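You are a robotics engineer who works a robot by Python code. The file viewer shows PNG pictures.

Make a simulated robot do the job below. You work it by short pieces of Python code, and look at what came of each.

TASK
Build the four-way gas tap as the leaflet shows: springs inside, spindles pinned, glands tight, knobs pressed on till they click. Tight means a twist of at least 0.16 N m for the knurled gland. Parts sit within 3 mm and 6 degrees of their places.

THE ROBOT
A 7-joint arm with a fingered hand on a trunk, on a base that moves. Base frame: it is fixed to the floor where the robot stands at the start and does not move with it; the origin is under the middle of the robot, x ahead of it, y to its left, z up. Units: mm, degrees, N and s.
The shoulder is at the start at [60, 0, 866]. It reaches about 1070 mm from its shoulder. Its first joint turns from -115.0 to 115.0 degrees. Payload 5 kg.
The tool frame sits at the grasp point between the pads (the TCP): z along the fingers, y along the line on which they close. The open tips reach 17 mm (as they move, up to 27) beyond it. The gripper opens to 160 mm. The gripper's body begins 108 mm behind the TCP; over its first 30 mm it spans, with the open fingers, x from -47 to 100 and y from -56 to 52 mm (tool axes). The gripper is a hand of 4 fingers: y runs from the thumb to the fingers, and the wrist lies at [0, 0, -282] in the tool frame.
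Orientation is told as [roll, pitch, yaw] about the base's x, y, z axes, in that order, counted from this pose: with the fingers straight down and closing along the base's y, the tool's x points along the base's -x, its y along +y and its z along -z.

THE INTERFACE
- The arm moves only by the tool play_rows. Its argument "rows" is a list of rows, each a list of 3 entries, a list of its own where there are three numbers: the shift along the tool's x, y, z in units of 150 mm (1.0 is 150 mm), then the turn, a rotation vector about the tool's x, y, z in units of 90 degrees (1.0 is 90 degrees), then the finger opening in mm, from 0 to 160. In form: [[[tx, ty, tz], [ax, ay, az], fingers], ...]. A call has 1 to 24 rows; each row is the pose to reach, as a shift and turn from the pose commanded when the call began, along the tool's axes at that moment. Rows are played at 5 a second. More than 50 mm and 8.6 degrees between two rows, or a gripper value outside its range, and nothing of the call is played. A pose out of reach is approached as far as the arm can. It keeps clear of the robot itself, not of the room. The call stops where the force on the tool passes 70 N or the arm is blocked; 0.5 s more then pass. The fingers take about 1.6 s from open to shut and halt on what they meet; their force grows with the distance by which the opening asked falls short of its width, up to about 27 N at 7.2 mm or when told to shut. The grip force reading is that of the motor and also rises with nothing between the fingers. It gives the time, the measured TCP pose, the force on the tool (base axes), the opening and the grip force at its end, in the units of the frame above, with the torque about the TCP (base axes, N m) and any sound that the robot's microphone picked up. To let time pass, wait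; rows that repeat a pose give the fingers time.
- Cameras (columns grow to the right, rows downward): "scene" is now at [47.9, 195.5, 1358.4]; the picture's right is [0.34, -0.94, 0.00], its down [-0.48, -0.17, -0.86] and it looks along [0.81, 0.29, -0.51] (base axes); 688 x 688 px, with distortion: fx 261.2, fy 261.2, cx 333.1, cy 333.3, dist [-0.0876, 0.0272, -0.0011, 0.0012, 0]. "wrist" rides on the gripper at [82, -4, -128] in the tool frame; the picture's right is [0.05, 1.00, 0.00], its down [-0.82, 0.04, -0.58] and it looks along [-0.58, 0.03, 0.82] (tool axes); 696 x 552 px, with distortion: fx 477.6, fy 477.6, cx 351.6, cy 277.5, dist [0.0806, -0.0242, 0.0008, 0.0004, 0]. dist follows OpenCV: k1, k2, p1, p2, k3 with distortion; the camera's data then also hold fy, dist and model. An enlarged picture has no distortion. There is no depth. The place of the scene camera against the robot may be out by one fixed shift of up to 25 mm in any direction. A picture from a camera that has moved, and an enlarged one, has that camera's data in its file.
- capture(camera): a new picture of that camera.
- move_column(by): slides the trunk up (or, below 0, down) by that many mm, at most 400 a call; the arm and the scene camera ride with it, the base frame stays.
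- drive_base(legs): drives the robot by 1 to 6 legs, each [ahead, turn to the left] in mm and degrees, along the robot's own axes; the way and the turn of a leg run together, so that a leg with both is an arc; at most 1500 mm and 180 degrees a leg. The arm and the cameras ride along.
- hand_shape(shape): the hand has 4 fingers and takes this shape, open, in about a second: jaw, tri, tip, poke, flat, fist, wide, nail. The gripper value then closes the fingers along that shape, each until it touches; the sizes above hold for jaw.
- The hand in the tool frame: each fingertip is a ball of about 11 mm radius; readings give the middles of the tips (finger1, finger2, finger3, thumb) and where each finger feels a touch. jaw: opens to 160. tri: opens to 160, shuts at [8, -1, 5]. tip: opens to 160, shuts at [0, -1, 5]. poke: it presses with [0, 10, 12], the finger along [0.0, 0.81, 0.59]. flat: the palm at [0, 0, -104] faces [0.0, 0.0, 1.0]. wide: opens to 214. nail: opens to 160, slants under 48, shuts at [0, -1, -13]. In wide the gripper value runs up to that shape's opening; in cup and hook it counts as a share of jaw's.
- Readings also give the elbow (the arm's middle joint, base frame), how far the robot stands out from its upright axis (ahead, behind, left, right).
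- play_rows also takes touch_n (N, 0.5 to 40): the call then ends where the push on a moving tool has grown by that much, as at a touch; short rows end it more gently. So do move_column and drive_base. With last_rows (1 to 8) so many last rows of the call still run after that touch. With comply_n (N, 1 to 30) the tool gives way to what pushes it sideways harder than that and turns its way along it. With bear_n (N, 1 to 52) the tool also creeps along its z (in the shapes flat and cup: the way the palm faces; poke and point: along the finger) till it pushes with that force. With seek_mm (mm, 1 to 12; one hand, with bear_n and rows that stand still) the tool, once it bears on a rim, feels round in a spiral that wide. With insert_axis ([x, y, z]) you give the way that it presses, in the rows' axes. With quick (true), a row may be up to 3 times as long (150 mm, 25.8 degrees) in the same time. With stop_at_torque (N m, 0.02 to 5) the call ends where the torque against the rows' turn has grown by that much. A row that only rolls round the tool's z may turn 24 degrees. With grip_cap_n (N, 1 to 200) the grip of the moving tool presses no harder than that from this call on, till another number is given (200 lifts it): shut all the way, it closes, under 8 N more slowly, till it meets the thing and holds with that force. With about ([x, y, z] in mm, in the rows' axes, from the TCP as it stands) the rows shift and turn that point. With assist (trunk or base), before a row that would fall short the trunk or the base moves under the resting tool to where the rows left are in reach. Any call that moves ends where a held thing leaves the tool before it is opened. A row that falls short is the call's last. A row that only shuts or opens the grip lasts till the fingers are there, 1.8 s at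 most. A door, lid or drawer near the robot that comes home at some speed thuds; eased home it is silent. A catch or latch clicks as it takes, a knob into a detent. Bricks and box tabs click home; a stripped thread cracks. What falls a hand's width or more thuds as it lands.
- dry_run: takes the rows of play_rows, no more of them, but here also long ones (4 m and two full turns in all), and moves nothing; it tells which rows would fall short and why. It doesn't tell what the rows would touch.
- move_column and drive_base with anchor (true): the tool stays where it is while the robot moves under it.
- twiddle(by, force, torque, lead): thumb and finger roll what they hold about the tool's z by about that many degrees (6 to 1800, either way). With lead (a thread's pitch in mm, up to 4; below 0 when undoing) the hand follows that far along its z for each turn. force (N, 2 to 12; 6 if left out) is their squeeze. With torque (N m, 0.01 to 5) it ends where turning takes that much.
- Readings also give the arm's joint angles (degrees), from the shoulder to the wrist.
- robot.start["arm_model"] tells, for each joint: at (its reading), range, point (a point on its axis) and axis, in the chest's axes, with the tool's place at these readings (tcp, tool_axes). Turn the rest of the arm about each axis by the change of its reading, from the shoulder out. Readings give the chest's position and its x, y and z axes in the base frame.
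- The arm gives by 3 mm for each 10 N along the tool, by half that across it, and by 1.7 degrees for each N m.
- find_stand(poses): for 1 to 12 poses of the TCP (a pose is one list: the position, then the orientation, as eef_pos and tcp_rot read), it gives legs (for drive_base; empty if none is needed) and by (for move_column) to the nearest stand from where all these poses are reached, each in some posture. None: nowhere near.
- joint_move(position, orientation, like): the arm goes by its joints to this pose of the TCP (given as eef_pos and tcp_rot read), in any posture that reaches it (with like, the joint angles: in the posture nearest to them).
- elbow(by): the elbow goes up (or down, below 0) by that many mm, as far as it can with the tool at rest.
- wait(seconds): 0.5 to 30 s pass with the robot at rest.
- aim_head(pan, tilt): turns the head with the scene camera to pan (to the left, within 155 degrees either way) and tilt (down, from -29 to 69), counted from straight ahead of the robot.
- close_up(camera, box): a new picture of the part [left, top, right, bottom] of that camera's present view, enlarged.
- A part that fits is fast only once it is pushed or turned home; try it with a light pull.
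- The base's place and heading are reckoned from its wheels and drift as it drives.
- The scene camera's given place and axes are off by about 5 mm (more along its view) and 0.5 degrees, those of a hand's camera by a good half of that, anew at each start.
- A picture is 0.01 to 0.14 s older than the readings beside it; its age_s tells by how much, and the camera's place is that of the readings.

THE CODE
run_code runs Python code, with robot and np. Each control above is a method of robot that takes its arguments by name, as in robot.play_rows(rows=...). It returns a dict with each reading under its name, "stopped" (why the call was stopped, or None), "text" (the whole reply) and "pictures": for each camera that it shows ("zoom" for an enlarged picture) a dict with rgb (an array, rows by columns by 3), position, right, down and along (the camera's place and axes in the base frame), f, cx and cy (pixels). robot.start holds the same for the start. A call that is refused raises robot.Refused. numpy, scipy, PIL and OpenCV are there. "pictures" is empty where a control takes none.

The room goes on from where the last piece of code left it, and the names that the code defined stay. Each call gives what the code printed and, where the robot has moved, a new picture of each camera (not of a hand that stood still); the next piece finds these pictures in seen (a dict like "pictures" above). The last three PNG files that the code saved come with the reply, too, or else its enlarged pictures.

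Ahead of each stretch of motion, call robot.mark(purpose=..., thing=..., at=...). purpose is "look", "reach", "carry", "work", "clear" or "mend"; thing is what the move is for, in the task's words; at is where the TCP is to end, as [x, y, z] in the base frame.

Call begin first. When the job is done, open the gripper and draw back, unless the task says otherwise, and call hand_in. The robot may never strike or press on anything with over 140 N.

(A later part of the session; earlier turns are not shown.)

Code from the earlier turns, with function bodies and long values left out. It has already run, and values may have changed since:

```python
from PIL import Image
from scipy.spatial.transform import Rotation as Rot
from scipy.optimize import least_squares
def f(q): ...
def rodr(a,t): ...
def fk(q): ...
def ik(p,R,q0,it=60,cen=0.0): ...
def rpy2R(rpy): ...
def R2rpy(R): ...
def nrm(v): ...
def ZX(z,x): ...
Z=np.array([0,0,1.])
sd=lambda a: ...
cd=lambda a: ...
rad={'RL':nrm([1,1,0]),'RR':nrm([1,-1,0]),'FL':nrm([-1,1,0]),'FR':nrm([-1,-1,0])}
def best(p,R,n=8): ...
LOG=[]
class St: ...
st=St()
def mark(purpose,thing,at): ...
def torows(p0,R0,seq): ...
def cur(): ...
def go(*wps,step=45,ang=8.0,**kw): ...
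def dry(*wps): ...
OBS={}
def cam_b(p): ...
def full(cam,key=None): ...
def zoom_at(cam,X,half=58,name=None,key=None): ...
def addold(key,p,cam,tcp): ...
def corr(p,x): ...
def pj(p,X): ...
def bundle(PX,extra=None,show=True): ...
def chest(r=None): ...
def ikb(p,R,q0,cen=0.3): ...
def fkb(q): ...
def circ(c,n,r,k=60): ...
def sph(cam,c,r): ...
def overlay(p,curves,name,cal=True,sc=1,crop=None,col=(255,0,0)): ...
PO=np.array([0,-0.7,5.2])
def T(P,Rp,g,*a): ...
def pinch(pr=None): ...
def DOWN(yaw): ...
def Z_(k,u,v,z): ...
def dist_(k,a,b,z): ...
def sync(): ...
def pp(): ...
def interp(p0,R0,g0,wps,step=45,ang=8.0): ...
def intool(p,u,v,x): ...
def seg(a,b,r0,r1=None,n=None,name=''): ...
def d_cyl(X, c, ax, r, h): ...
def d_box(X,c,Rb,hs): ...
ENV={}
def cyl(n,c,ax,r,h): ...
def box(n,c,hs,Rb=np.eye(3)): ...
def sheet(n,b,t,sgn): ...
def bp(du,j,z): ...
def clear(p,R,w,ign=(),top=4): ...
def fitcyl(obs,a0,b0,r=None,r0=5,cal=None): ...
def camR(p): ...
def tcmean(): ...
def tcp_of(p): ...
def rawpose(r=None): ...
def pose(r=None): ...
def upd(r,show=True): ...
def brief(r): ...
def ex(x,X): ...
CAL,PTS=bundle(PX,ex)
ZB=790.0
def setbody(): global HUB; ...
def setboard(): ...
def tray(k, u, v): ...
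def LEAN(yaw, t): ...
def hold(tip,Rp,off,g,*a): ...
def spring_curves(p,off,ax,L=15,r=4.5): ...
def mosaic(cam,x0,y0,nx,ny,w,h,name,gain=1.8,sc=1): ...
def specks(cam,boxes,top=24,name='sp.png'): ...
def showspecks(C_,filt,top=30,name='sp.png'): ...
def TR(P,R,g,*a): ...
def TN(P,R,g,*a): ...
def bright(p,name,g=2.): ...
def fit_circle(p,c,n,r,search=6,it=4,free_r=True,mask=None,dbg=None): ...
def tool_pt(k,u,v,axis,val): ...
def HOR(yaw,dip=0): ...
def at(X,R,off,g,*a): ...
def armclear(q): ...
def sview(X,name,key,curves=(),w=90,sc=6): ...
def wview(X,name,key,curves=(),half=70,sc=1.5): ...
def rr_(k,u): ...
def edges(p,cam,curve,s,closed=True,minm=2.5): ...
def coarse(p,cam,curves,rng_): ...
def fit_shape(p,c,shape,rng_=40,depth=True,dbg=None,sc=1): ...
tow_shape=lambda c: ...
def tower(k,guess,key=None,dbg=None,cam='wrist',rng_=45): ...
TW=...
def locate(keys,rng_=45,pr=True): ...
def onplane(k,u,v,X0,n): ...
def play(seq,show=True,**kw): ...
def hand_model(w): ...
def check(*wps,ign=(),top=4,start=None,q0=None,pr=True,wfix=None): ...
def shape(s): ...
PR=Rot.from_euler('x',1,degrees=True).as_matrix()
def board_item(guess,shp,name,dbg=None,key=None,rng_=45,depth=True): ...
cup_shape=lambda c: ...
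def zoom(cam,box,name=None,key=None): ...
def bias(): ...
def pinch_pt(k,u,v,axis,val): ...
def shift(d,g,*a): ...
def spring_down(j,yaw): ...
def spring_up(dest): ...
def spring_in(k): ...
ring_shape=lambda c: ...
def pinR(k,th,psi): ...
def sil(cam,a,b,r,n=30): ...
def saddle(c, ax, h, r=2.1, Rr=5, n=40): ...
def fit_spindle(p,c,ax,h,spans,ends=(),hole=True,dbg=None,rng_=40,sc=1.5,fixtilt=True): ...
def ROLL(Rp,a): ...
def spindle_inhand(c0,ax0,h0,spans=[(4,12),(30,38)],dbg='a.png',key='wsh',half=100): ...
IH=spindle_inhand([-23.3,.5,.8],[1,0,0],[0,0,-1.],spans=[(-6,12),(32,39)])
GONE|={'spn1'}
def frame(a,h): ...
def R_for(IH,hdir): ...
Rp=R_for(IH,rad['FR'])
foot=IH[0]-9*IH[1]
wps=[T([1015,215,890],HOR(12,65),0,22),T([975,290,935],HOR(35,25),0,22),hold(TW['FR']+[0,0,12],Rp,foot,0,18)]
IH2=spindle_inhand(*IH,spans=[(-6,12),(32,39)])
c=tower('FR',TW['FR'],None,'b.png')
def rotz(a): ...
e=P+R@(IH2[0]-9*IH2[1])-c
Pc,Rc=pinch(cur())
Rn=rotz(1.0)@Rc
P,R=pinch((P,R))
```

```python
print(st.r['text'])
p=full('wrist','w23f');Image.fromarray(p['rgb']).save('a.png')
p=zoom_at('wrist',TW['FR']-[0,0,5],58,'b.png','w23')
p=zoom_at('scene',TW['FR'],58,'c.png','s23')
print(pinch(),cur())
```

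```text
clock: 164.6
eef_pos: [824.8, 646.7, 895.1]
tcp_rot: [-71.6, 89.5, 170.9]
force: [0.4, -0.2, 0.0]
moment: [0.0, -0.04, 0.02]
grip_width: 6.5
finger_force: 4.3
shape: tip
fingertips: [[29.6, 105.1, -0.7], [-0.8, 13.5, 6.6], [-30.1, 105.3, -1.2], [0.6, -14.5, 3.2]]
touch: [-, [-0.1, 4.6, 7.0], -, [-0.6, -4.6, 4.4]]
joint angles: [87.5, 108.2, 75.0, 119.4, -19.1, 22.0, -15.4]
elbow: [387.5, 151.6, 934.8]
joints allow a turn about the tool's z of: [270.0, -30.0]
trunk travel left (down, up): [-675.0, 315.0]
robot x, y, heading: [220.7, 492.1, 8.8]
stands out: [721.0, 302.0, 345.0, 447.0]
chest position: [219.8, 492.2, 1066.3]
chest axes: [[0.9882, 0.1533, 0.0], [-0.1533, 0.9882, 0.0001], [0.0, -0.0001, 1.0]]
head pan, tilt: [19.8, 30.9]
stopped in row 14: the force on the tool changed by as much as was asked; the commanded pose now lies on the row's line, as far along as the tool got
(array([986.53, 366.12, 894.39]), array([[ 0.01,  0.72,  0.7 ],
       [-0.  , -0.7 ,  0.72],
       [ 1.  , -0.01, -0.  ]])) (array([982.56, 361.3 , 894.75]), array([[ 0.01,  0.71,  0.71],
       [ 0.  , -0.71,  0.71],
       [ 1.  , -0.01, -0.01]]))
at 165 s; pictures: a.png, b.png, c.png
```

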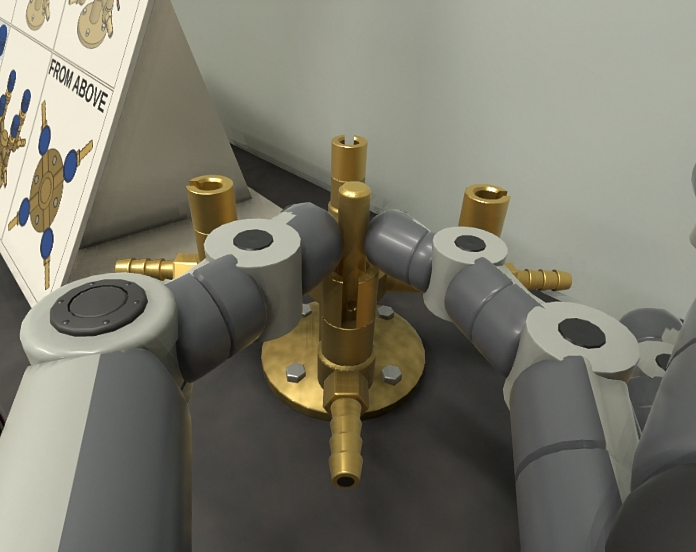

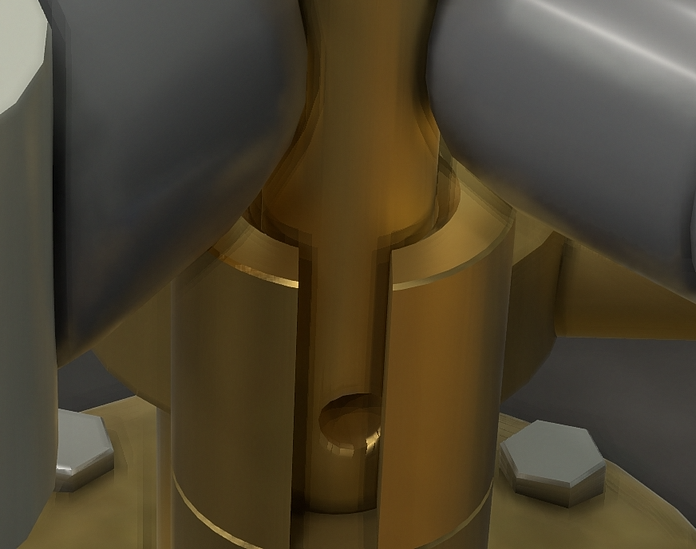

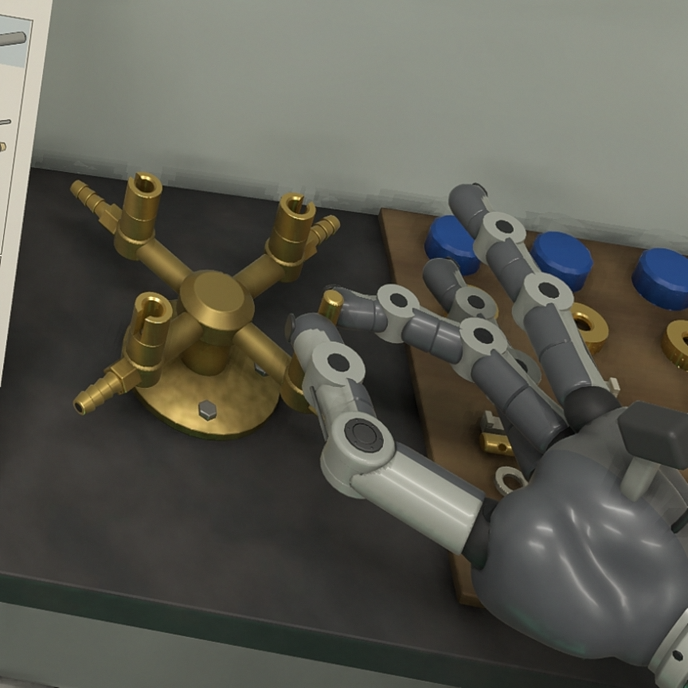

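```python
def slot_curves(c,az,z0=-1,z1=-19,w=2.55,r=10,n=30):
    e=np.array([cd(az),sd(az),0]);t=np.cross(Z,e);o=np.sqrt(r*r-w*w)
    return [c+e*o+s*w*t+np.outer(np.linspace(z0,z1,n),Z) for s in(1,-1)]
def arc(c,r,a0,a1,n=30):
    a=np.linspace(a0,a1,n);return c+r*np.stack([cd(a),sd(a),0*a],1)
def fit_gen(p,q0,shp,prior,ss=(8,5,3,2,2),dbg=None,sc=1.5):
    cam=corr(p,CAL);q=np.array(q0,float);q0=q.copy()
    for s in ss:
        E=[edges(p,cam,cv,s,minm=1.2) for cv in shp(q)]
        def f(q): return np.concatenate([((pj(cam,cv)-t)*n).sum(1)[ok] for cv,(t,n,ok) in zip(shp(q),E)]+[(q-q0)*np.array(prior)])
        sol=least_squares(f,q,loss='cauchy',f_scale=s/5);q=sol.x
    if dbg: overlay(p,shp(q),dbg,sc=sc)
    return q,float(np.median(np.abs(sol.fun)))
p=OBS['w23'];cam=corr(p,CAL)
def shp(q):
    c=q[:3];az=q[3]
    return sil(cam,c-[0,0,4],c-[0,0,18],10)+slot_curves(c,az)+[arc(c-[0,0,.3],10,az+17,az+60),arc(c-[0,0,.3],10,az-60,az-17)]
c=TW['FR'].copy();d,s_=coarse(p,cam,shp(np.r_[c,225]),45);zc=(c-cam['position'])@cam['along'];c=c+(d[0]*cam['right']+d[1]*cam['down'])*zc/cam['f']
q,e=fit_gen(p,np.r_[c,225],shp,[.05,.05,.05,.02]);print(q,e,q[:3]-TW['FR'])
cT=q[:3]
def shp2(q):
    c=cT+np.array([cd(315),sd(315),0])*q[0]+Z*q[1]
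    return [saddle(c,Z,np.array([cd(q[2]),sd(q[2]),0]))]
q2,e=fit_gen(p,[.3,-13.5,230],shp2,[30,.05,.02],ss=(10,6,3,2));print(q2,e)
top=cT+np.array([cd(315),sd(315),0])*.3
overlay(p,shp(q)+shp2(q2)+sil(cam,top-[0,0,0],top+[0,0,8],5)+[circ(cT-[0,0,1.3],Z,5.4),circ(cT,Z,6.7)],'a.png',sc=1.5)
bright(p,'b.png',2.2)
```

```text
[988.38 366.87 883.94 224.62] 0.22995182226607877 [ 0.08  0.17 -0.66]
[  0.3  -13.37 234.07] 0.24649855438072532
at 165 s; pictures: a.png, b.png
```

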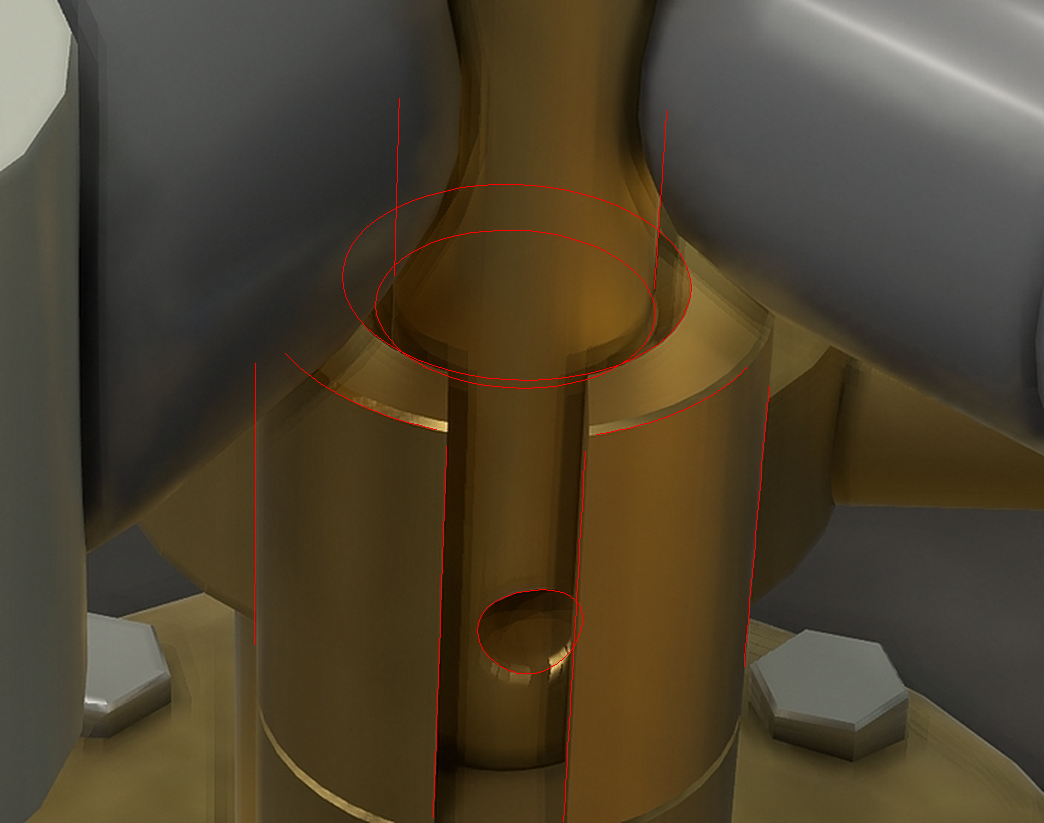

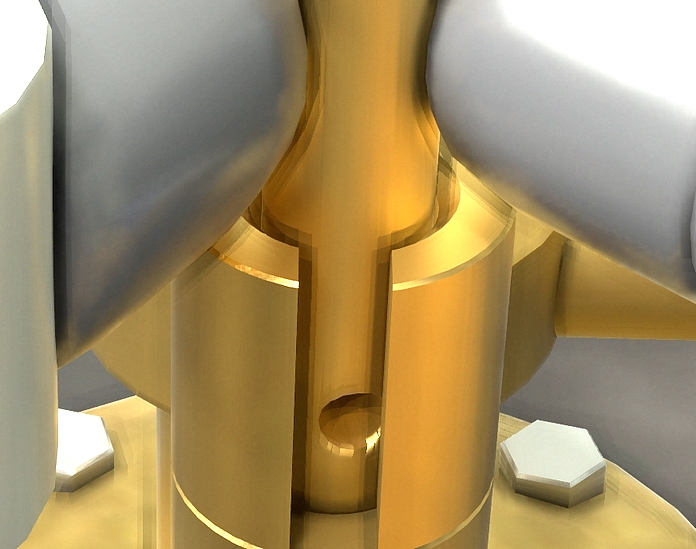

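```python
def turn_about(axis_pt,a,g,d=(0,0,0)):
    p0,R0=cur();c=np.array(axis_pt,float)-bias();Rz=rotz(a);return (c+Rz@(p0-c)+np.array(d,float),Rz@R0,g)
def hole_az(k,key,disp=0.,dbg='a.png',az0=None,hz=-13.5):
    p=zoom_at('wrist',TW[k]-[0,0,5],58,None,key);cam=corr(p,CAL);a0=np.degrees(np.arctan2(rad[k][1],rad[k][0]))%360
    def shp(q):
        c=q[:3];az=q[3]
        return sil(cam,c-[0,0,4],c-[0,0,18],10)+slot_curves(c,az)+[arc(c-[0,0,.3],10,az+17,az+60),arc(c-[0,0,.3],10,az-60,az-17)]
    c=TW[k].copy();d,s_=coarse(p,cam,shp(np.r_[c,a0]),45);zc=(c-cam['position'])@cam['along'];c=c+(d[0]*cam['right']+d[1]*cam['down'])*zc/cam['f']
    q,e=fit_gen(p,np.r_[c,a0],shp,[.05,.05,.05,.02]);cT=q[:3];t=np.cross(Z,rad[k])
    shp2=lambda q:[saddle(cT+t*disp+Z*q[0],Z,np.array([cd(q[1]),sd(q[1]),0]))]
    best=None
    for a in ([-8,0,8] if az0 is None else [az0]):
        q2,e2=fit_gen(p,[hz,a0+a],shp2,[.05,.02],ss=(10,6,3,2))
        if best is None or e2<best[1]: best=(q2,e2)
    q2,e2=best
    overlay(p,shp(q)+shp2(q2)+sil(cam,cT+t*disp,cT+t*disp+[0,0,8],5),dbg,sc=1.5)
    print('tower',cT-TW[k],'slot az',round(q[3],1),'e',round(e,2),'| hole z',round(q2[0],2),'az',round(q2[1],1),'e',round(e2,2));return cT,q[3],q2
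w=turn_about(cT,-9,0,np.array([cd(135),sd(135),0])*.3)
check(w,ign=('towFR',))
mark('work','spindle: turn its cross hole to the slot',w[0])
go(w,ang=4.6)
hole_az('FR','w24')
```

```text
clear [(31.6, 'table', 'box', 0), (34.2, 'towbFR', 'thumb', 0), (36.9, 'nutFR', 'thumb', 0), (37.6, 'armFR', 'thumbtip', 2)] of 2 | arm (94.4, 'green') q [ 89. 108.  74. 122. -18.  17. -14.] margin 23 ikerr 0.0
t=165.4 pinch=[986.47 366.36 894.68] z=[ 0.8  0.6 -0. ] x=[ 0. -0.  1.] err=[ 1.01  0.39 -0.07] F=[-0.54  0.28  1.6 ] w=6.4 gf=4.3
   | touch: [-, [0.1, 6.0, 6.9], -, [0.3, -4.9, 5.7]]
tower [ 0.8  -0.03 -0.52] slot az 224.7 e 0.26 | hole z -13.33 az 227.7 e 0.31
at 165 s; pictures: scene, wrist, a.png
```

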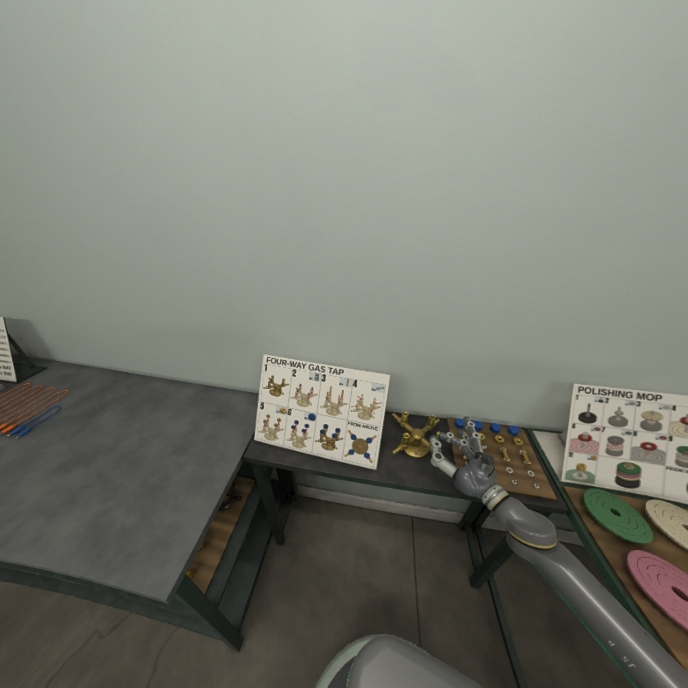

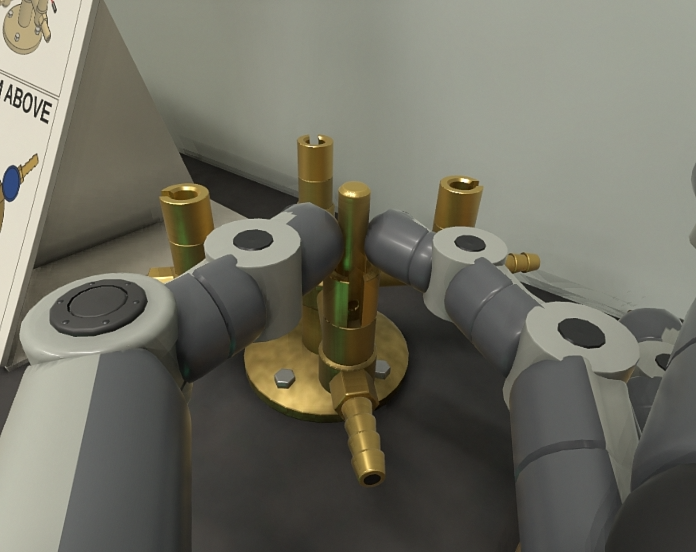

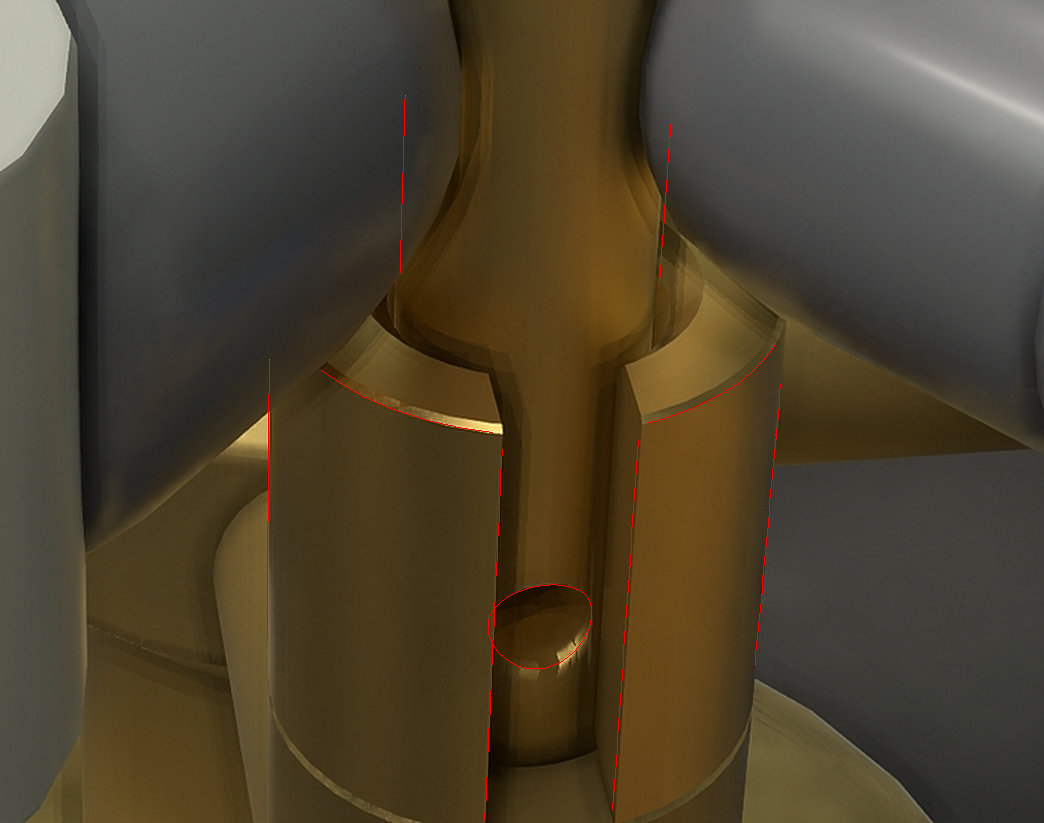

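```python
cyl('SFR',TW['FR'],Z,5,29.5)
print(st.idle, list(ENV))
P,Rp=pinch(cur())
zdir=Rp[:,2]
pin0=bp(-40,0,0);pin0[2]=806.5;print(pin0)
for yaw in (25,36,45):
    wps=[T(P,Rp,22),T(P-zdir*22+Z*2,Rp,22),T([950,310,885],HOR(36,35),16),T(pin0+[0,0,22],DOWN(yaw),14)]
    check(*wps,ign=('SFR','towFR'));check(*wps[1:],start=wps[1][:2])
    print(clear(*T(pin0-[0,0,1.8],DOWN(yaw),4),top=6))
```

```text
125 ['wall', 'table', 'green', 'leg', 'leaflet', 'mop', 'towFL', 'towbFL', 'nozFL', 'nutFL', 'armFL', 'towFR', 'towbFR', 'nozFR', 'nutFR', 'armFR', 'towRL', 'towbRL', 'nozRL', 'nutRL', 'armRL', 'towRR', 'towbRR', 'nozRR', 'nutRR', 'armRR', 'hub', 'foot', 'board', 'pin0', 'sock0', 'cup0', 'crA0', 'crB0', 'gl0', 'knob0', 'pin1', 'sock1', 'cup1', 'crA1', 'crB1', 'gl1', 'knob1', 'pin2', 'sock2', 'cup2', 'spn2', 'crA2', 'crB2', 'gl2', 'knob2', 'pin3', 'sock3', 'cup3', 'spn3', 'crA3', 'crB3', 'gl3', 'knob3', 'fallen', 'floor', 'greenboard', 'discG', 'discP', 'greenrest', 'SFR']
[943.01 249.25 806.5 ]
clear [(14.7, 'pin0', 'fingernail', 33), (21.9, 'sock0', 'fingernail', 34), (22.0, 'nozFR', 'thumbnail', 21), (23.6, 'board', 'fingernail', 34)] of 34 | arm (95.1, 'green') q [ 20.  32.  16. 106. -23.  48.  45.] margin 16 ikerr 0.0
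clear [(13.9, 'towFR', 'fingernail', 0), (14.7, 'pin0', 'fingernail', 30), (16.1, 'SFR', 'fingernail', 0), (21.9, 'sock0', 'fingernail', 31)] of 31 | arm (101.8, 'green') q [ 20.  32.  16. 106. -23.  48.  45.] margin 16 ikerr 0.0
[(-0.3, 'board', 'fingernail'), (0.7, 'pin0', 'fingertip'), (0.9, 'sock0', 'fingertip'), (7.7, 'table', 'fingernail'), (16.8, 'crA2', 'f1'), (17.9, 'cup0', 'fingertip')]
clear [(15.0, 'pin0', 'fingernail', 33), (21.9, 'sock0', 'fingernail', 34), (22.5, 'nozFR', 'thumbnail', 21), (23.6, 'board', 'fingernail', 34)] of 34 | arm (95.1, 'green') q [ 23.  32.  21. 106. -27.  48.  37.] margin 16 ikerr 0.0
clear [(13.9, 'towFR', 'fingernail', 0), (15.0, 'pin0', 'fingernail', 30), (16.1, 'SFR', 'fingernail', 0), (21.9, 'sock0', 'fingernail', 31)] of 31 | arm (101.8, 'green') q [ 23.  32.  21. 106. -27.  48.  37.] margin 16 ikerr 0.0
[(-0.3, 'board', 'fingernail'), (0.7, 'pin0', 'fingertip'), (0.9, 'sock0', 'fingertip'), (7.7, 'table', 'fingernail'), (11.0, 'spn2', 'f3'), (13.0, 'crB1', 'f1')]
clear [(15.4, 'pin0', 'fingernail', 33), (21.9, 'sock0', 'fingernail', 34), (23.1, 'nozFR', 'thumbnail', 21), (23.6, 'board', 'fingernail', 34)] of 34 | arm (95.1, 'green') q [ 26.  33.  24. 106. -29.  49.  30.] margin 16 ikerr 0.0
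clear [(13.9, 'towFR', 'fingernail', 0), (15.4, 'pin0', 'fingernail', 30), (16.1, 'SFR', 'fingernail', 0), (21.9, 'sock0', 'fingernail', 31)] of 31 | arm (101.8, 'green') q [ 26.  33.  24. 106. -29.  49.  30.] margin 16 ikerr 0.0
[(-0.3, 'board', 'fingernail'), (0.7, 'pin0', 'fingertip'), (0.9, 'sock0', 'fingertip'), (7.7, 'table', 'fingernail'), (10.1, 'crB1', 'f1'), (11.4, 'spn2', 'f3')]
at 165 s; pictures: none, as the robot has not moved
```

```python
print(PO,Rot.from_matrix(PR).as_rotvec(degrees=True),ZB)
for l in LOG:
    t=[x for x in l['text'].split('\n') if x.startswith('touch')]
    if t and l['shape']=='tip': print(l['clock'],l['grip_width'],l['finger_force'],l['fingertips'][1],l['fingertips'][3],t[0])
for l in LOG:
    if l.get('shape')=='tip' and l['grip_width']<30 and not any(x.startswith('touch') for x in l['text'].split('\n')): print(l['clock'],l['grip_width'],l['finger_force'],l['fingertips'][1],l['fingertips'][3])
```

```text
[ 0.  -0.7  5.2] [1. 0. 0.] 790.0
23.4 16.1 0.1 [0.0, 14.8, 5.1] [-0.3, -15.0, 1.5] touch: [-, -, -, [6.1, -23.0, 8.2]]
24.3 18.1 0.1 [0.1, 20.6, 6.6] [-0.1, -24.1, 5.1] touch: [-, -, -, [8.6, -32.5, 13.1]]
32.0 19.9 0.1 [0.1, 20.6, 6.6] [1.3, -22.1, 4.1] touch: [-, -, -, [0.2, -25.6, 18.9]]
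33.1 18.8 0.0 [0.1, 20.6, 6.6] [0.1, -22.5, 3.8] touch: [-, -, -, [0.8, -26.3, 18.9]]
33.6 18.9 0.1 [0.1, 20.6, 6.6] [-0.3, -21.3, 4.0] touch: [-, -, -, [1.9, -25.0, 18.8]]
34.9 4.2 3.8 [0.7, 11.1, 6.3] [0.4, -14.9, 3.3] touch: [-, [-1.3, 2.6, 8.3], -, [-0.5, -7.8, 10.6]]
36.6 4.2 3.8 [0.7, 11.1, 6.3] [0.4, -14.9, 3.3] touch: [-, [-0.8, 2.5, 8.6], -, [-1.1, -5.9, 7.7]]
99.2 17.6 0.0 [-0.8, 17.3, 5.1] [0.0, -21.5, 4.2] touch: [-, -, -, [2.8, -24.4, 20.4]]
100.5 5.0 3.2 [0.0, 12.8, 6.1] [-0.7, -14.2, 4.0] touch: [-, [0.1, 4.6, 4.9], -, [0.2, -6.3, 6.8]]
101.6 4.5 2.9 [0.0, 12.8, 6.1] [-0.7, -14.2, 4.0] touch: [-, [-0.1, 4.7, 5.6], -, [-0.2, -4.3, 5.7]]
105.1 4.5 2.7 [0.0, 12.8, 6.1] [-0.7, -14.2, 4.0] touch: [-, [0.3, 4.6, 4.9], -, [-0.5, -3.4, 6.5]]
107.7 4.5 3.6 [0.0, 12.8, 6.1] [-0.7, -14.2, 4.0] touch: [-, [0.4, 5.9, 6.7], -, [0.5, -5.4, 6.1]]
114.3 16.5 0.0 [0.1, 18.6, 7.1] [0.0, -20.8, 4.3] touch: [-, -, -, [0.3, -23.8, 19.4]]
115.6 4.1 3.6 [-0.5, 12.6, 5.7] [0.3, -15.8, 4.0] touch: [-, [-0.2, 4.3, 6.2], -, [-0.5, -9.4, 9.3]]
116.9 3.8 3.4 [-0.4, 13.1, 6.5] [-0.5, -16.2, 5.2] touch: [-, [0.2, 4.3, 6.0], -, [0.5, -5.0, 5.2]]
120.0 3.8 3.2 [-0.4, 13.1, 6.5] [-0.5, -16.2, 5.2] touch: [-, [-0.6, 4.3, 5.8], -, [0.1, -4.9, 4.4]]
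122.8 3.8 2.5 [-0.4, 13.1, 6.5] [-0.5, -16.2, 5.2] touch: [-, [0.3, 5.1, 7.9], -, [-0.5, -4.8, 4.6]]
135.3 15.9 0.0 [0.1, 19.0, 7.5] [-0.1, -21.2, 4.3] touch: [-, -, -, [-1.9, -23.8, 19.4]]
135.7 16.0 0.1 [0.1, 19.0, 7.5] [-0.1, -21.2, 4.3] touch: [-, -, -, [-1.5, -24.2, 19.2]]
137.0 7.5 3.3 [0.5, 11.3, 6.1] [0.0, -16.5, 4.1] touch: [-, [-0.8, 3.7, 5.9], -, [-1.4, -7.8, 5.2]]
138.2 7.4 2.8 [0.5, 11.3, 6.1] [0.0, -16.5, 4.1] touch: [-, [-0.4, 3.0, 6.0], -, [0.5, -6.7, 3.5]]
142.3 7.4 2.8 [0.5, 11.3, 6.1] [0.0, -16.5, 4.1] touch: [-, [0.2, 2.6, 6.3], -, [0.2, -5.9, 4.1]]
144.7 7.5 2.5 [0.5, 11.3, 6.1] [0.0, -16.5, 4.1] touch: [-, [0.8, 4.1, 8.1], -, [-0.2, -6.5, 5.2]]
155.2 18.1 0.2 [0.1, 19.9, 6.5] [0.6, -21.2, 3.5] touch: [-, -, -, [-4.0, -23.1, 19.1]]
157.3 6.5 4.2 [0.3, 13.0, 6.4] [0.2, -16.3, 3.9] touch: [-, [0.7, 4.9, 6.0], -, [-0.5, -5.0, 4.9]]
161.1 6.5 4.3 [0.3, 13.0, 6.4] [0.2, -16.3, 3.9] touch: [-, [-0.1, 4.1, 6.0], -, [0.4, -4.7, 5.8]]
164.6 6.5 4.3 [-0.8, 13.5, 6.6] [0.6, -14.5, 3.2] touch: [-, [-0.1, 4.6, 7.0], -, [-0.6, -4.6, 4.4]]
165.4 6.4 4.3 [-0.8, 13.5, 6.6] [0.6, -14.5, 3.2] touch: [-, [0.1, 6.0, 6.9], -, [0.3, -4.9, 5.7]]
15.1 29.6 0.1 [-0.5, 25.2, 6.6] [-0.1, -27.9, 4.0]
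18.8 28.8 0.1 [-0.5, 25.2, 6.6] [0.1, -27.5, 4.0]
22.4 24.6 0.0 [0.2, 23.1, 6.1] [-0.7, -25.0, 3.7]
28.1 19.2 0.1 [0.1, 20.6, 6.6] [0.4, -23.6, 4.3]
31.4 19.2 0.0 [0.1, 20.6, 6.6] [0.4, -23.6, 4.3]
38.5 0.0 4.1 [-0.5, 9.0, 6.5] [0.5, -12.0, 3.3]
109.2 16.4 0.1 [0.1, 18.6, 7.1] [0.0, -20.8, 4.3]
112.1 16.5 0.1 [0.1, 18.6, 7.1] [0.0, -20.8, 4.3]
124.3 15.7 0.1 [0.1, 19.0, 7.5] [-0.1, -21.2, 4.3]
128.2 15.9 0.0 [0.1, 19.0, 7.5] [-0.1, -21.2, 4.3]
132.1 15.9 0.0 [0.1, 19.0, 7.5] [-0.1, -21.2, 4.3]
134.2 15.9 0.1 [0.1, 19.0, 7.5] [-0.1, -21.2, 4.3]
146.0 16.8 0.1 [-0.3, 18.1, 6.3] [-0.3, -21.2, 3.8]
149.4 18.6 0.1 [0.1, 19.9, 6.5] [-0.1, -21.5, 4.1]
152.8 18.6 0.1 [0.1, 19.9, 6.5] [-0.1, -21.5, 4.1]
at 165 s; pictures: none, as the robot has not moved
```

```python
P,Rp=pinch(cur());zdir=Rp[:,2]
Rg=ROLL(DOWN(30),-1.5)
mark('clear','spindle',P-zdir*22)
go(T(P,Rp,22),T(P-zdir*22+Z*2,Rp,22))
pz=zoom_at('wrist',TW['FR']-[0,0,5],58,'b.png','w25')
mark('reach','pin',pin0)
go(T([950,310,885],HOR(34,35),16),T(pin0+[0,0,20],Rg,14))
pz=zoom_at('wrist',pin0-[0,0,7],58,'a.png','w26')
```

```text
t=167.1 pinch=[968.84 351.56 896.7 ] z=[ 0.8  0.6 -0. ] x=[ 0.01 -0.    1.  ] err=[ 0.96 -1.18 -0.19] F=[-0.73  0.02  0.6 ] w=23.0 gf=0.0
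t=170.1 pinch=[943.7  249.2  827.53] z=[ 0.01 -0.02 -1.  ] x=[0.87 0.49 0.  ] err=[ 0.68 -0.08  1.03] F=[-0.6   0.41 -0.6 ] w=11.6 gf=0.0
at 170 s; pictures: scene, wrist, b.png, a.png
```

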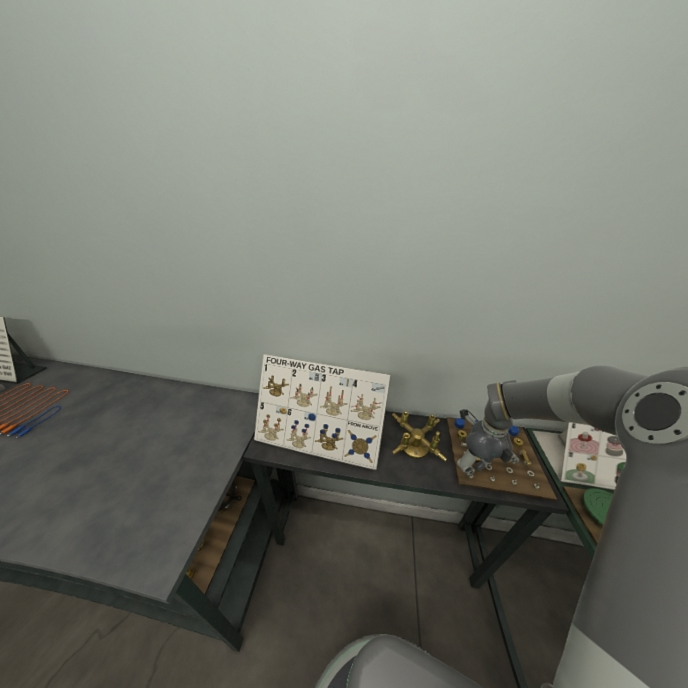

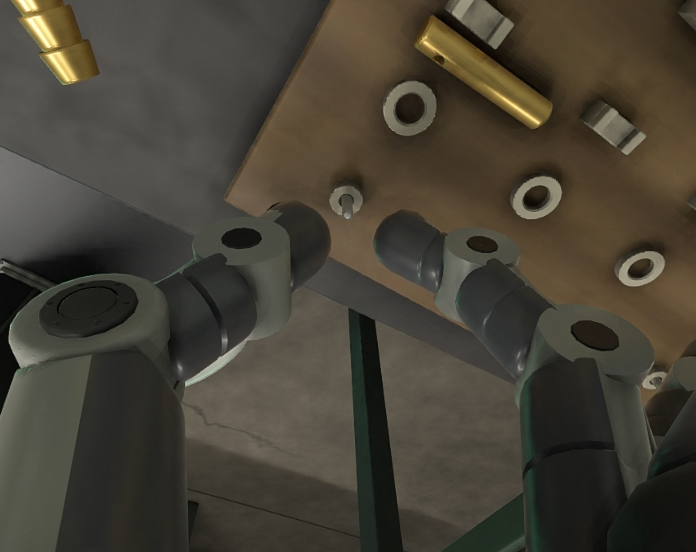

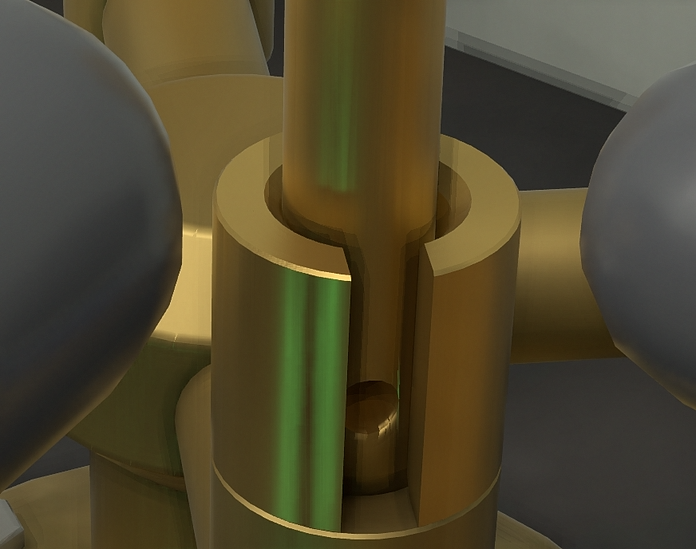

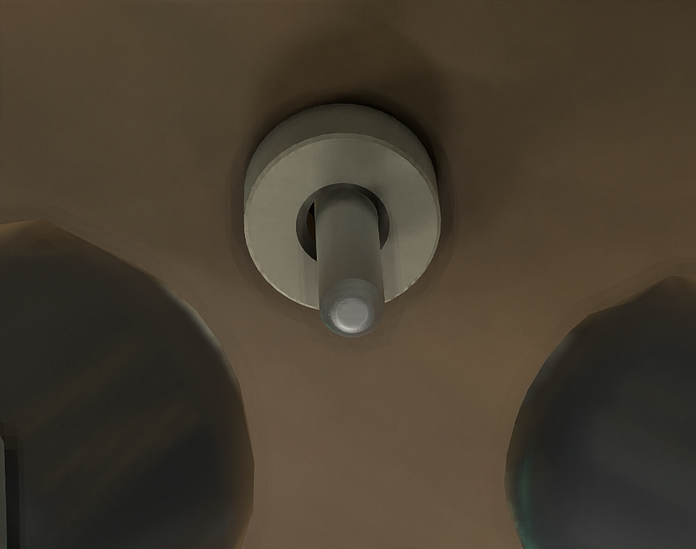

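```python
p=OBS['w26'];cam=corr(p,CAL)
RS=6.4
def sock_shape(c): 
    return [circ(c,Z,RS,80),circ(c,Z,3.1,40)]
g=pin0.copy();g[2]=794.3
c,u,e,s=fit_shape(p,g,sock_shape,60,depth=False);print(c,e)
# radii and height, with the depth held
cs=c.copy();vd=nrm(cs-cam['position']);az=np.degrees(np.arctan2(-vd[1],-vd[0]))
def shp(q): 
    c=cs+np.r_[q[:2],0];return [circ(c,Z,q[2],80),arc(c,q[3],az-120,az+120),arc(c-[0,0,q[4]],q[2]+.2,az-70,az+70)]
q,e=fit_gen(p,[0,0,6.3,3.1,4.3],shp,[.01]*5,ss=(5,3,2));print(q,e);cs=cs+np.r_[q[:2],0]
def shp2(q):
    c=cs+np.r_[q[:2],0];return sil(cam,c+Z*1,c+Z*10,q[2])+[arc(c+Z*q[3],q[2],az+100,az+260)]
q2,e=fit_gen(p,[0,0,2,11.2],shp2,[1,1,.01,.01],ss=(8,5,3,2));print(q2,e)
cp=cs+np.r_[q2[:2],0]
overlay(p,shp(np.r_[0,0,q[2:]])+shp2(q2)+[circ(cp+Z*12.2,Z,1.1)],'a.png',sc=4,crop=(220,80,470,360))
im=Image.fromarray(np.clip(p['rgb']*2.,0,255).astype(np.uint8)).crop((270,170,430,360)).resize((960,1140),Image.LANCZOS);im.save('b.png')
```

```text
[942.96 248.61 794.58] 0.9900236256703778
[0.02 0.07 6.33 2.94 3.96] 0.22272964098208647
[ 0.13 -0.2   2.01 10.86] 0.2660389434299911
at 170 s; pictures: a.png, b.png
```

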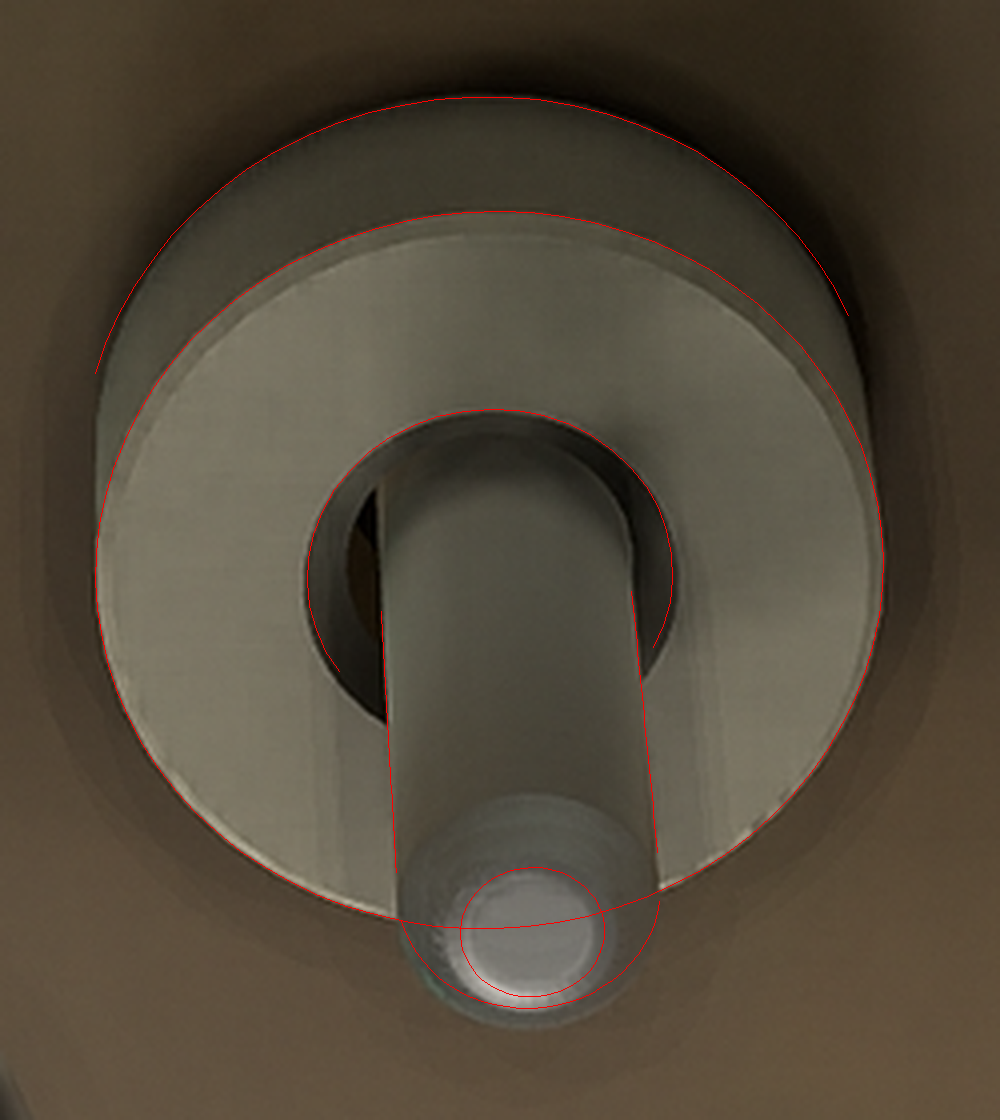

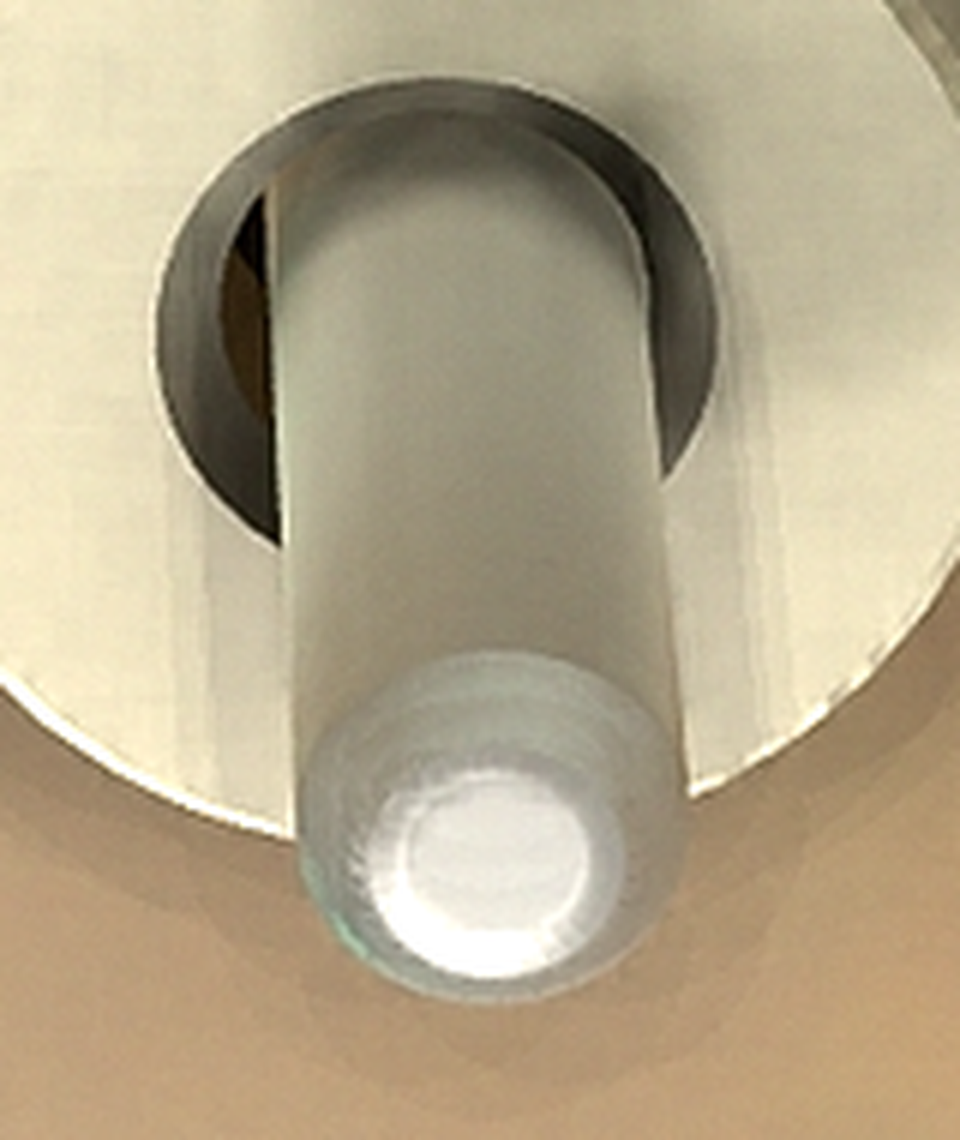

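```python
def pin_fit(j,key,dbg='a.png'):
    g=bp(-40,j,0);g[2]=794.3
    p=zoom_at('wrist',g+[0,0,5],58,None,key);cam=corr(p,CAL)
    vd=nrm(g-cam['position']);az=np.degrees(np.arctan2(-vd[1],-vd[0]))
    ss=lambda c:[arc(c-[0,0,.15],6.3,az-150,az+150,70),arc(c,2.95,az-120,az+120),arc(c-[0,0,4.1],6.45,az-70,az+70)]
    cs,u,e,s=fit_shape(p,g,ss,60,depth=False)
    def shp2(q):
        c=cs+np.r_[q[:2],0];return sil(cam,c+Z*2,c+Z*10,2)+[arc(c+Z*11.4,2,az+110,az+250)]
    q2,e2=fit_gen(p,[0,0],shp2,[.5,.5],ss=(10,5,3,2));cp=cs+np.r_[q2,0]
    u,v=pj(cam,cs+Z*4);overlay(p,ss(cs)+shp2(q2),dbg,sc=3,crop=(int(u-150),int(v-150),int(u+150),int(v+150)))
    print('socket',cs,'d',cs-g,round(e,2),'pin off',q2,round(e2,2));return cp
Rg=ROLL(DOWN(30),-1.0)
b=bias();tgt=np.r_[cp[:2],803.6+(cs[2]-794.3)]-b;print(tgt,b)
mark('reach','pin',tgt)
r=go(T(tgt+[0,0,7],Rg,14),T(tgt,Rg,14,1.5),touch_n=1.5)
pz=zoom_at('wrist',pin0-[0,0,4],58,None,'w27');bright(pz,'a.png')
```

```text
[942.43 248.57 802.85] [ 0.68 -0.08  1.03]
t=172.4 pinch=[942.65 249.91 806.32] z=[ 0.01 -0.02 -1.  ] x=[0.87 0.49 0.  ] err=[0.2  1.35 3.47] F=[-1.05  0.65  1.  ] w=12.5 gf=0.1
   | touch: [-, -, -, [-3.1, -22.0, 19.2]]
   | stopped in row 6: the force on the tool changed by as much as was asked; the commanded pose now lies on the row's line, as far along as the tool got
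at 172 s; pictures: scene, wrist, a.png
```

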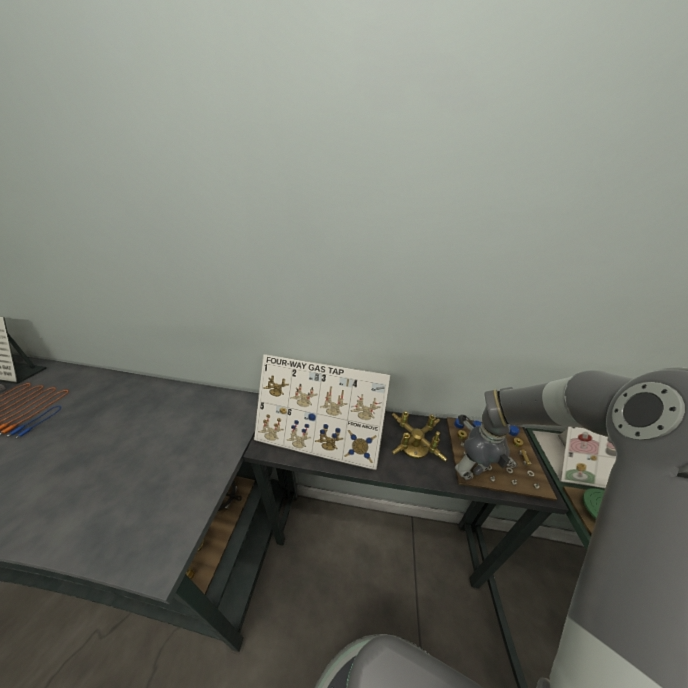

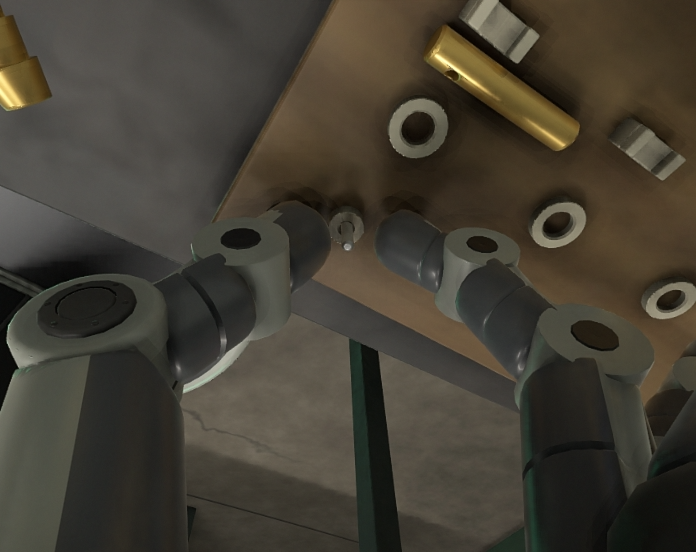

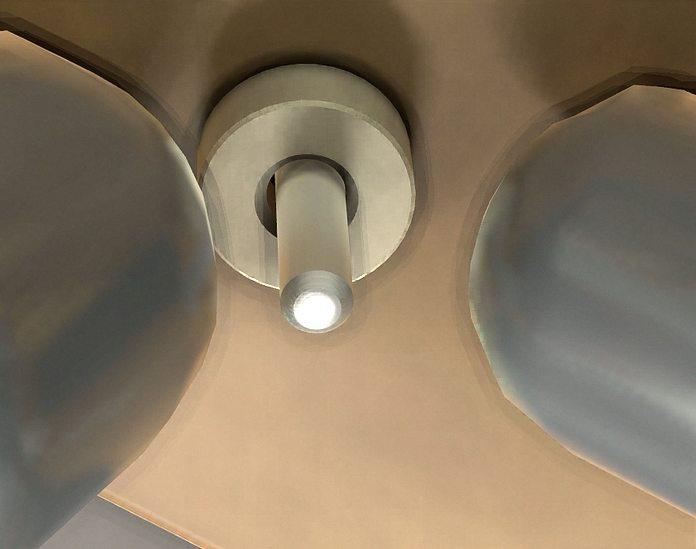

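```python
def pin_rel(j,key,dbg='a.png'):
    P,Rp=pinch();g=np.r_[bp(-40,j,0)[:2],P[2]-10.3]
    p=zoom_at('wrist',g+[0,0,5],58,None,key);cam=corr(p,CAL);P,Rp=pinch()
    vd=nrm(g-cam['position']);az=np.degrees(np.arctan2(-vd[1],-vd[0]))
    ss=lambda c:[arc(c-[0,0,.15],6.3,az-70,az+140,70),arc(c,2.95,az-120,az+120),arc(c-[0,0,4.1],6.45,az-55,az+70)]
    out=[]
    for dep in(True,False):
        cs,u,e,s=fit_shape(p,g,ss,60,depth=dep)
        def shp2(q):
            c=cs+np.r_[q[:2],0];return sil(cam,c+Z*2,c+Z*10,2)+[arc(c+Z*11.4,2,az+110,az+250)]
        q2,e2=fit_gen(p,[0,0],shp2,[.5,.5],ss=(10,5,3,2));cp=cs+np.r_[q2,0]
        print('socket',cs,round(e,2),'pin off',q2,round(e2,2),'pin top in pinch frame',Rp.T@(cp+Z*12.2-P));out.append(cp+Z*12.2-P)
    u,v=pj(cam,cs+Z*4);overlay(p,ss(cs)+shp2(q2)+[P[None]],dbg,sc=3,crop=(int(u-170),int(v-170),int(u+170),int(v+170)))
    return out
o=pin_rel(0,'w27');print(o,pinch(cur())[0],Rg.T@o[0])
print(st.r['fingertips'])
# where did the spindle's pinch line lie in this picture?
print(pinch_pt('w27',316,300,2,-1.2),pinch_pt('w27',217,285,2,0),pinch_pt('w27',469,275,2,0))
```

```text
socket [942.37 250.67 796.96] 0.26 pin off [ 0.14 -0.17] 0.23 pin top in pinch frame [ 0.18 -0.52 -2.85]
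socket [942.01 250.42 796.12] 0.27 pin off [ 0.07 -0.22] 0.19 pin top in pinch frame [-0.35 -0.48 -2.01]
[array([-0.13,  0.58,  2.83]), array([-0.57,  0.28,  2.  ])] [942.43 248.57 805.85] [ 0.17 -0.52 -2.84]
[[30.0, 124.6, -14.6], [0.5, 16.5, 7.2], [-30.6, 121.7, -13.0], [0.2, -18.8, 4.0]]
[ 0.52 -0.57 -1.2 ] [ 0.56 -5.97  0.  ] [1.67 7.77 0.  ]
at 172 s; pictures: a.png
```

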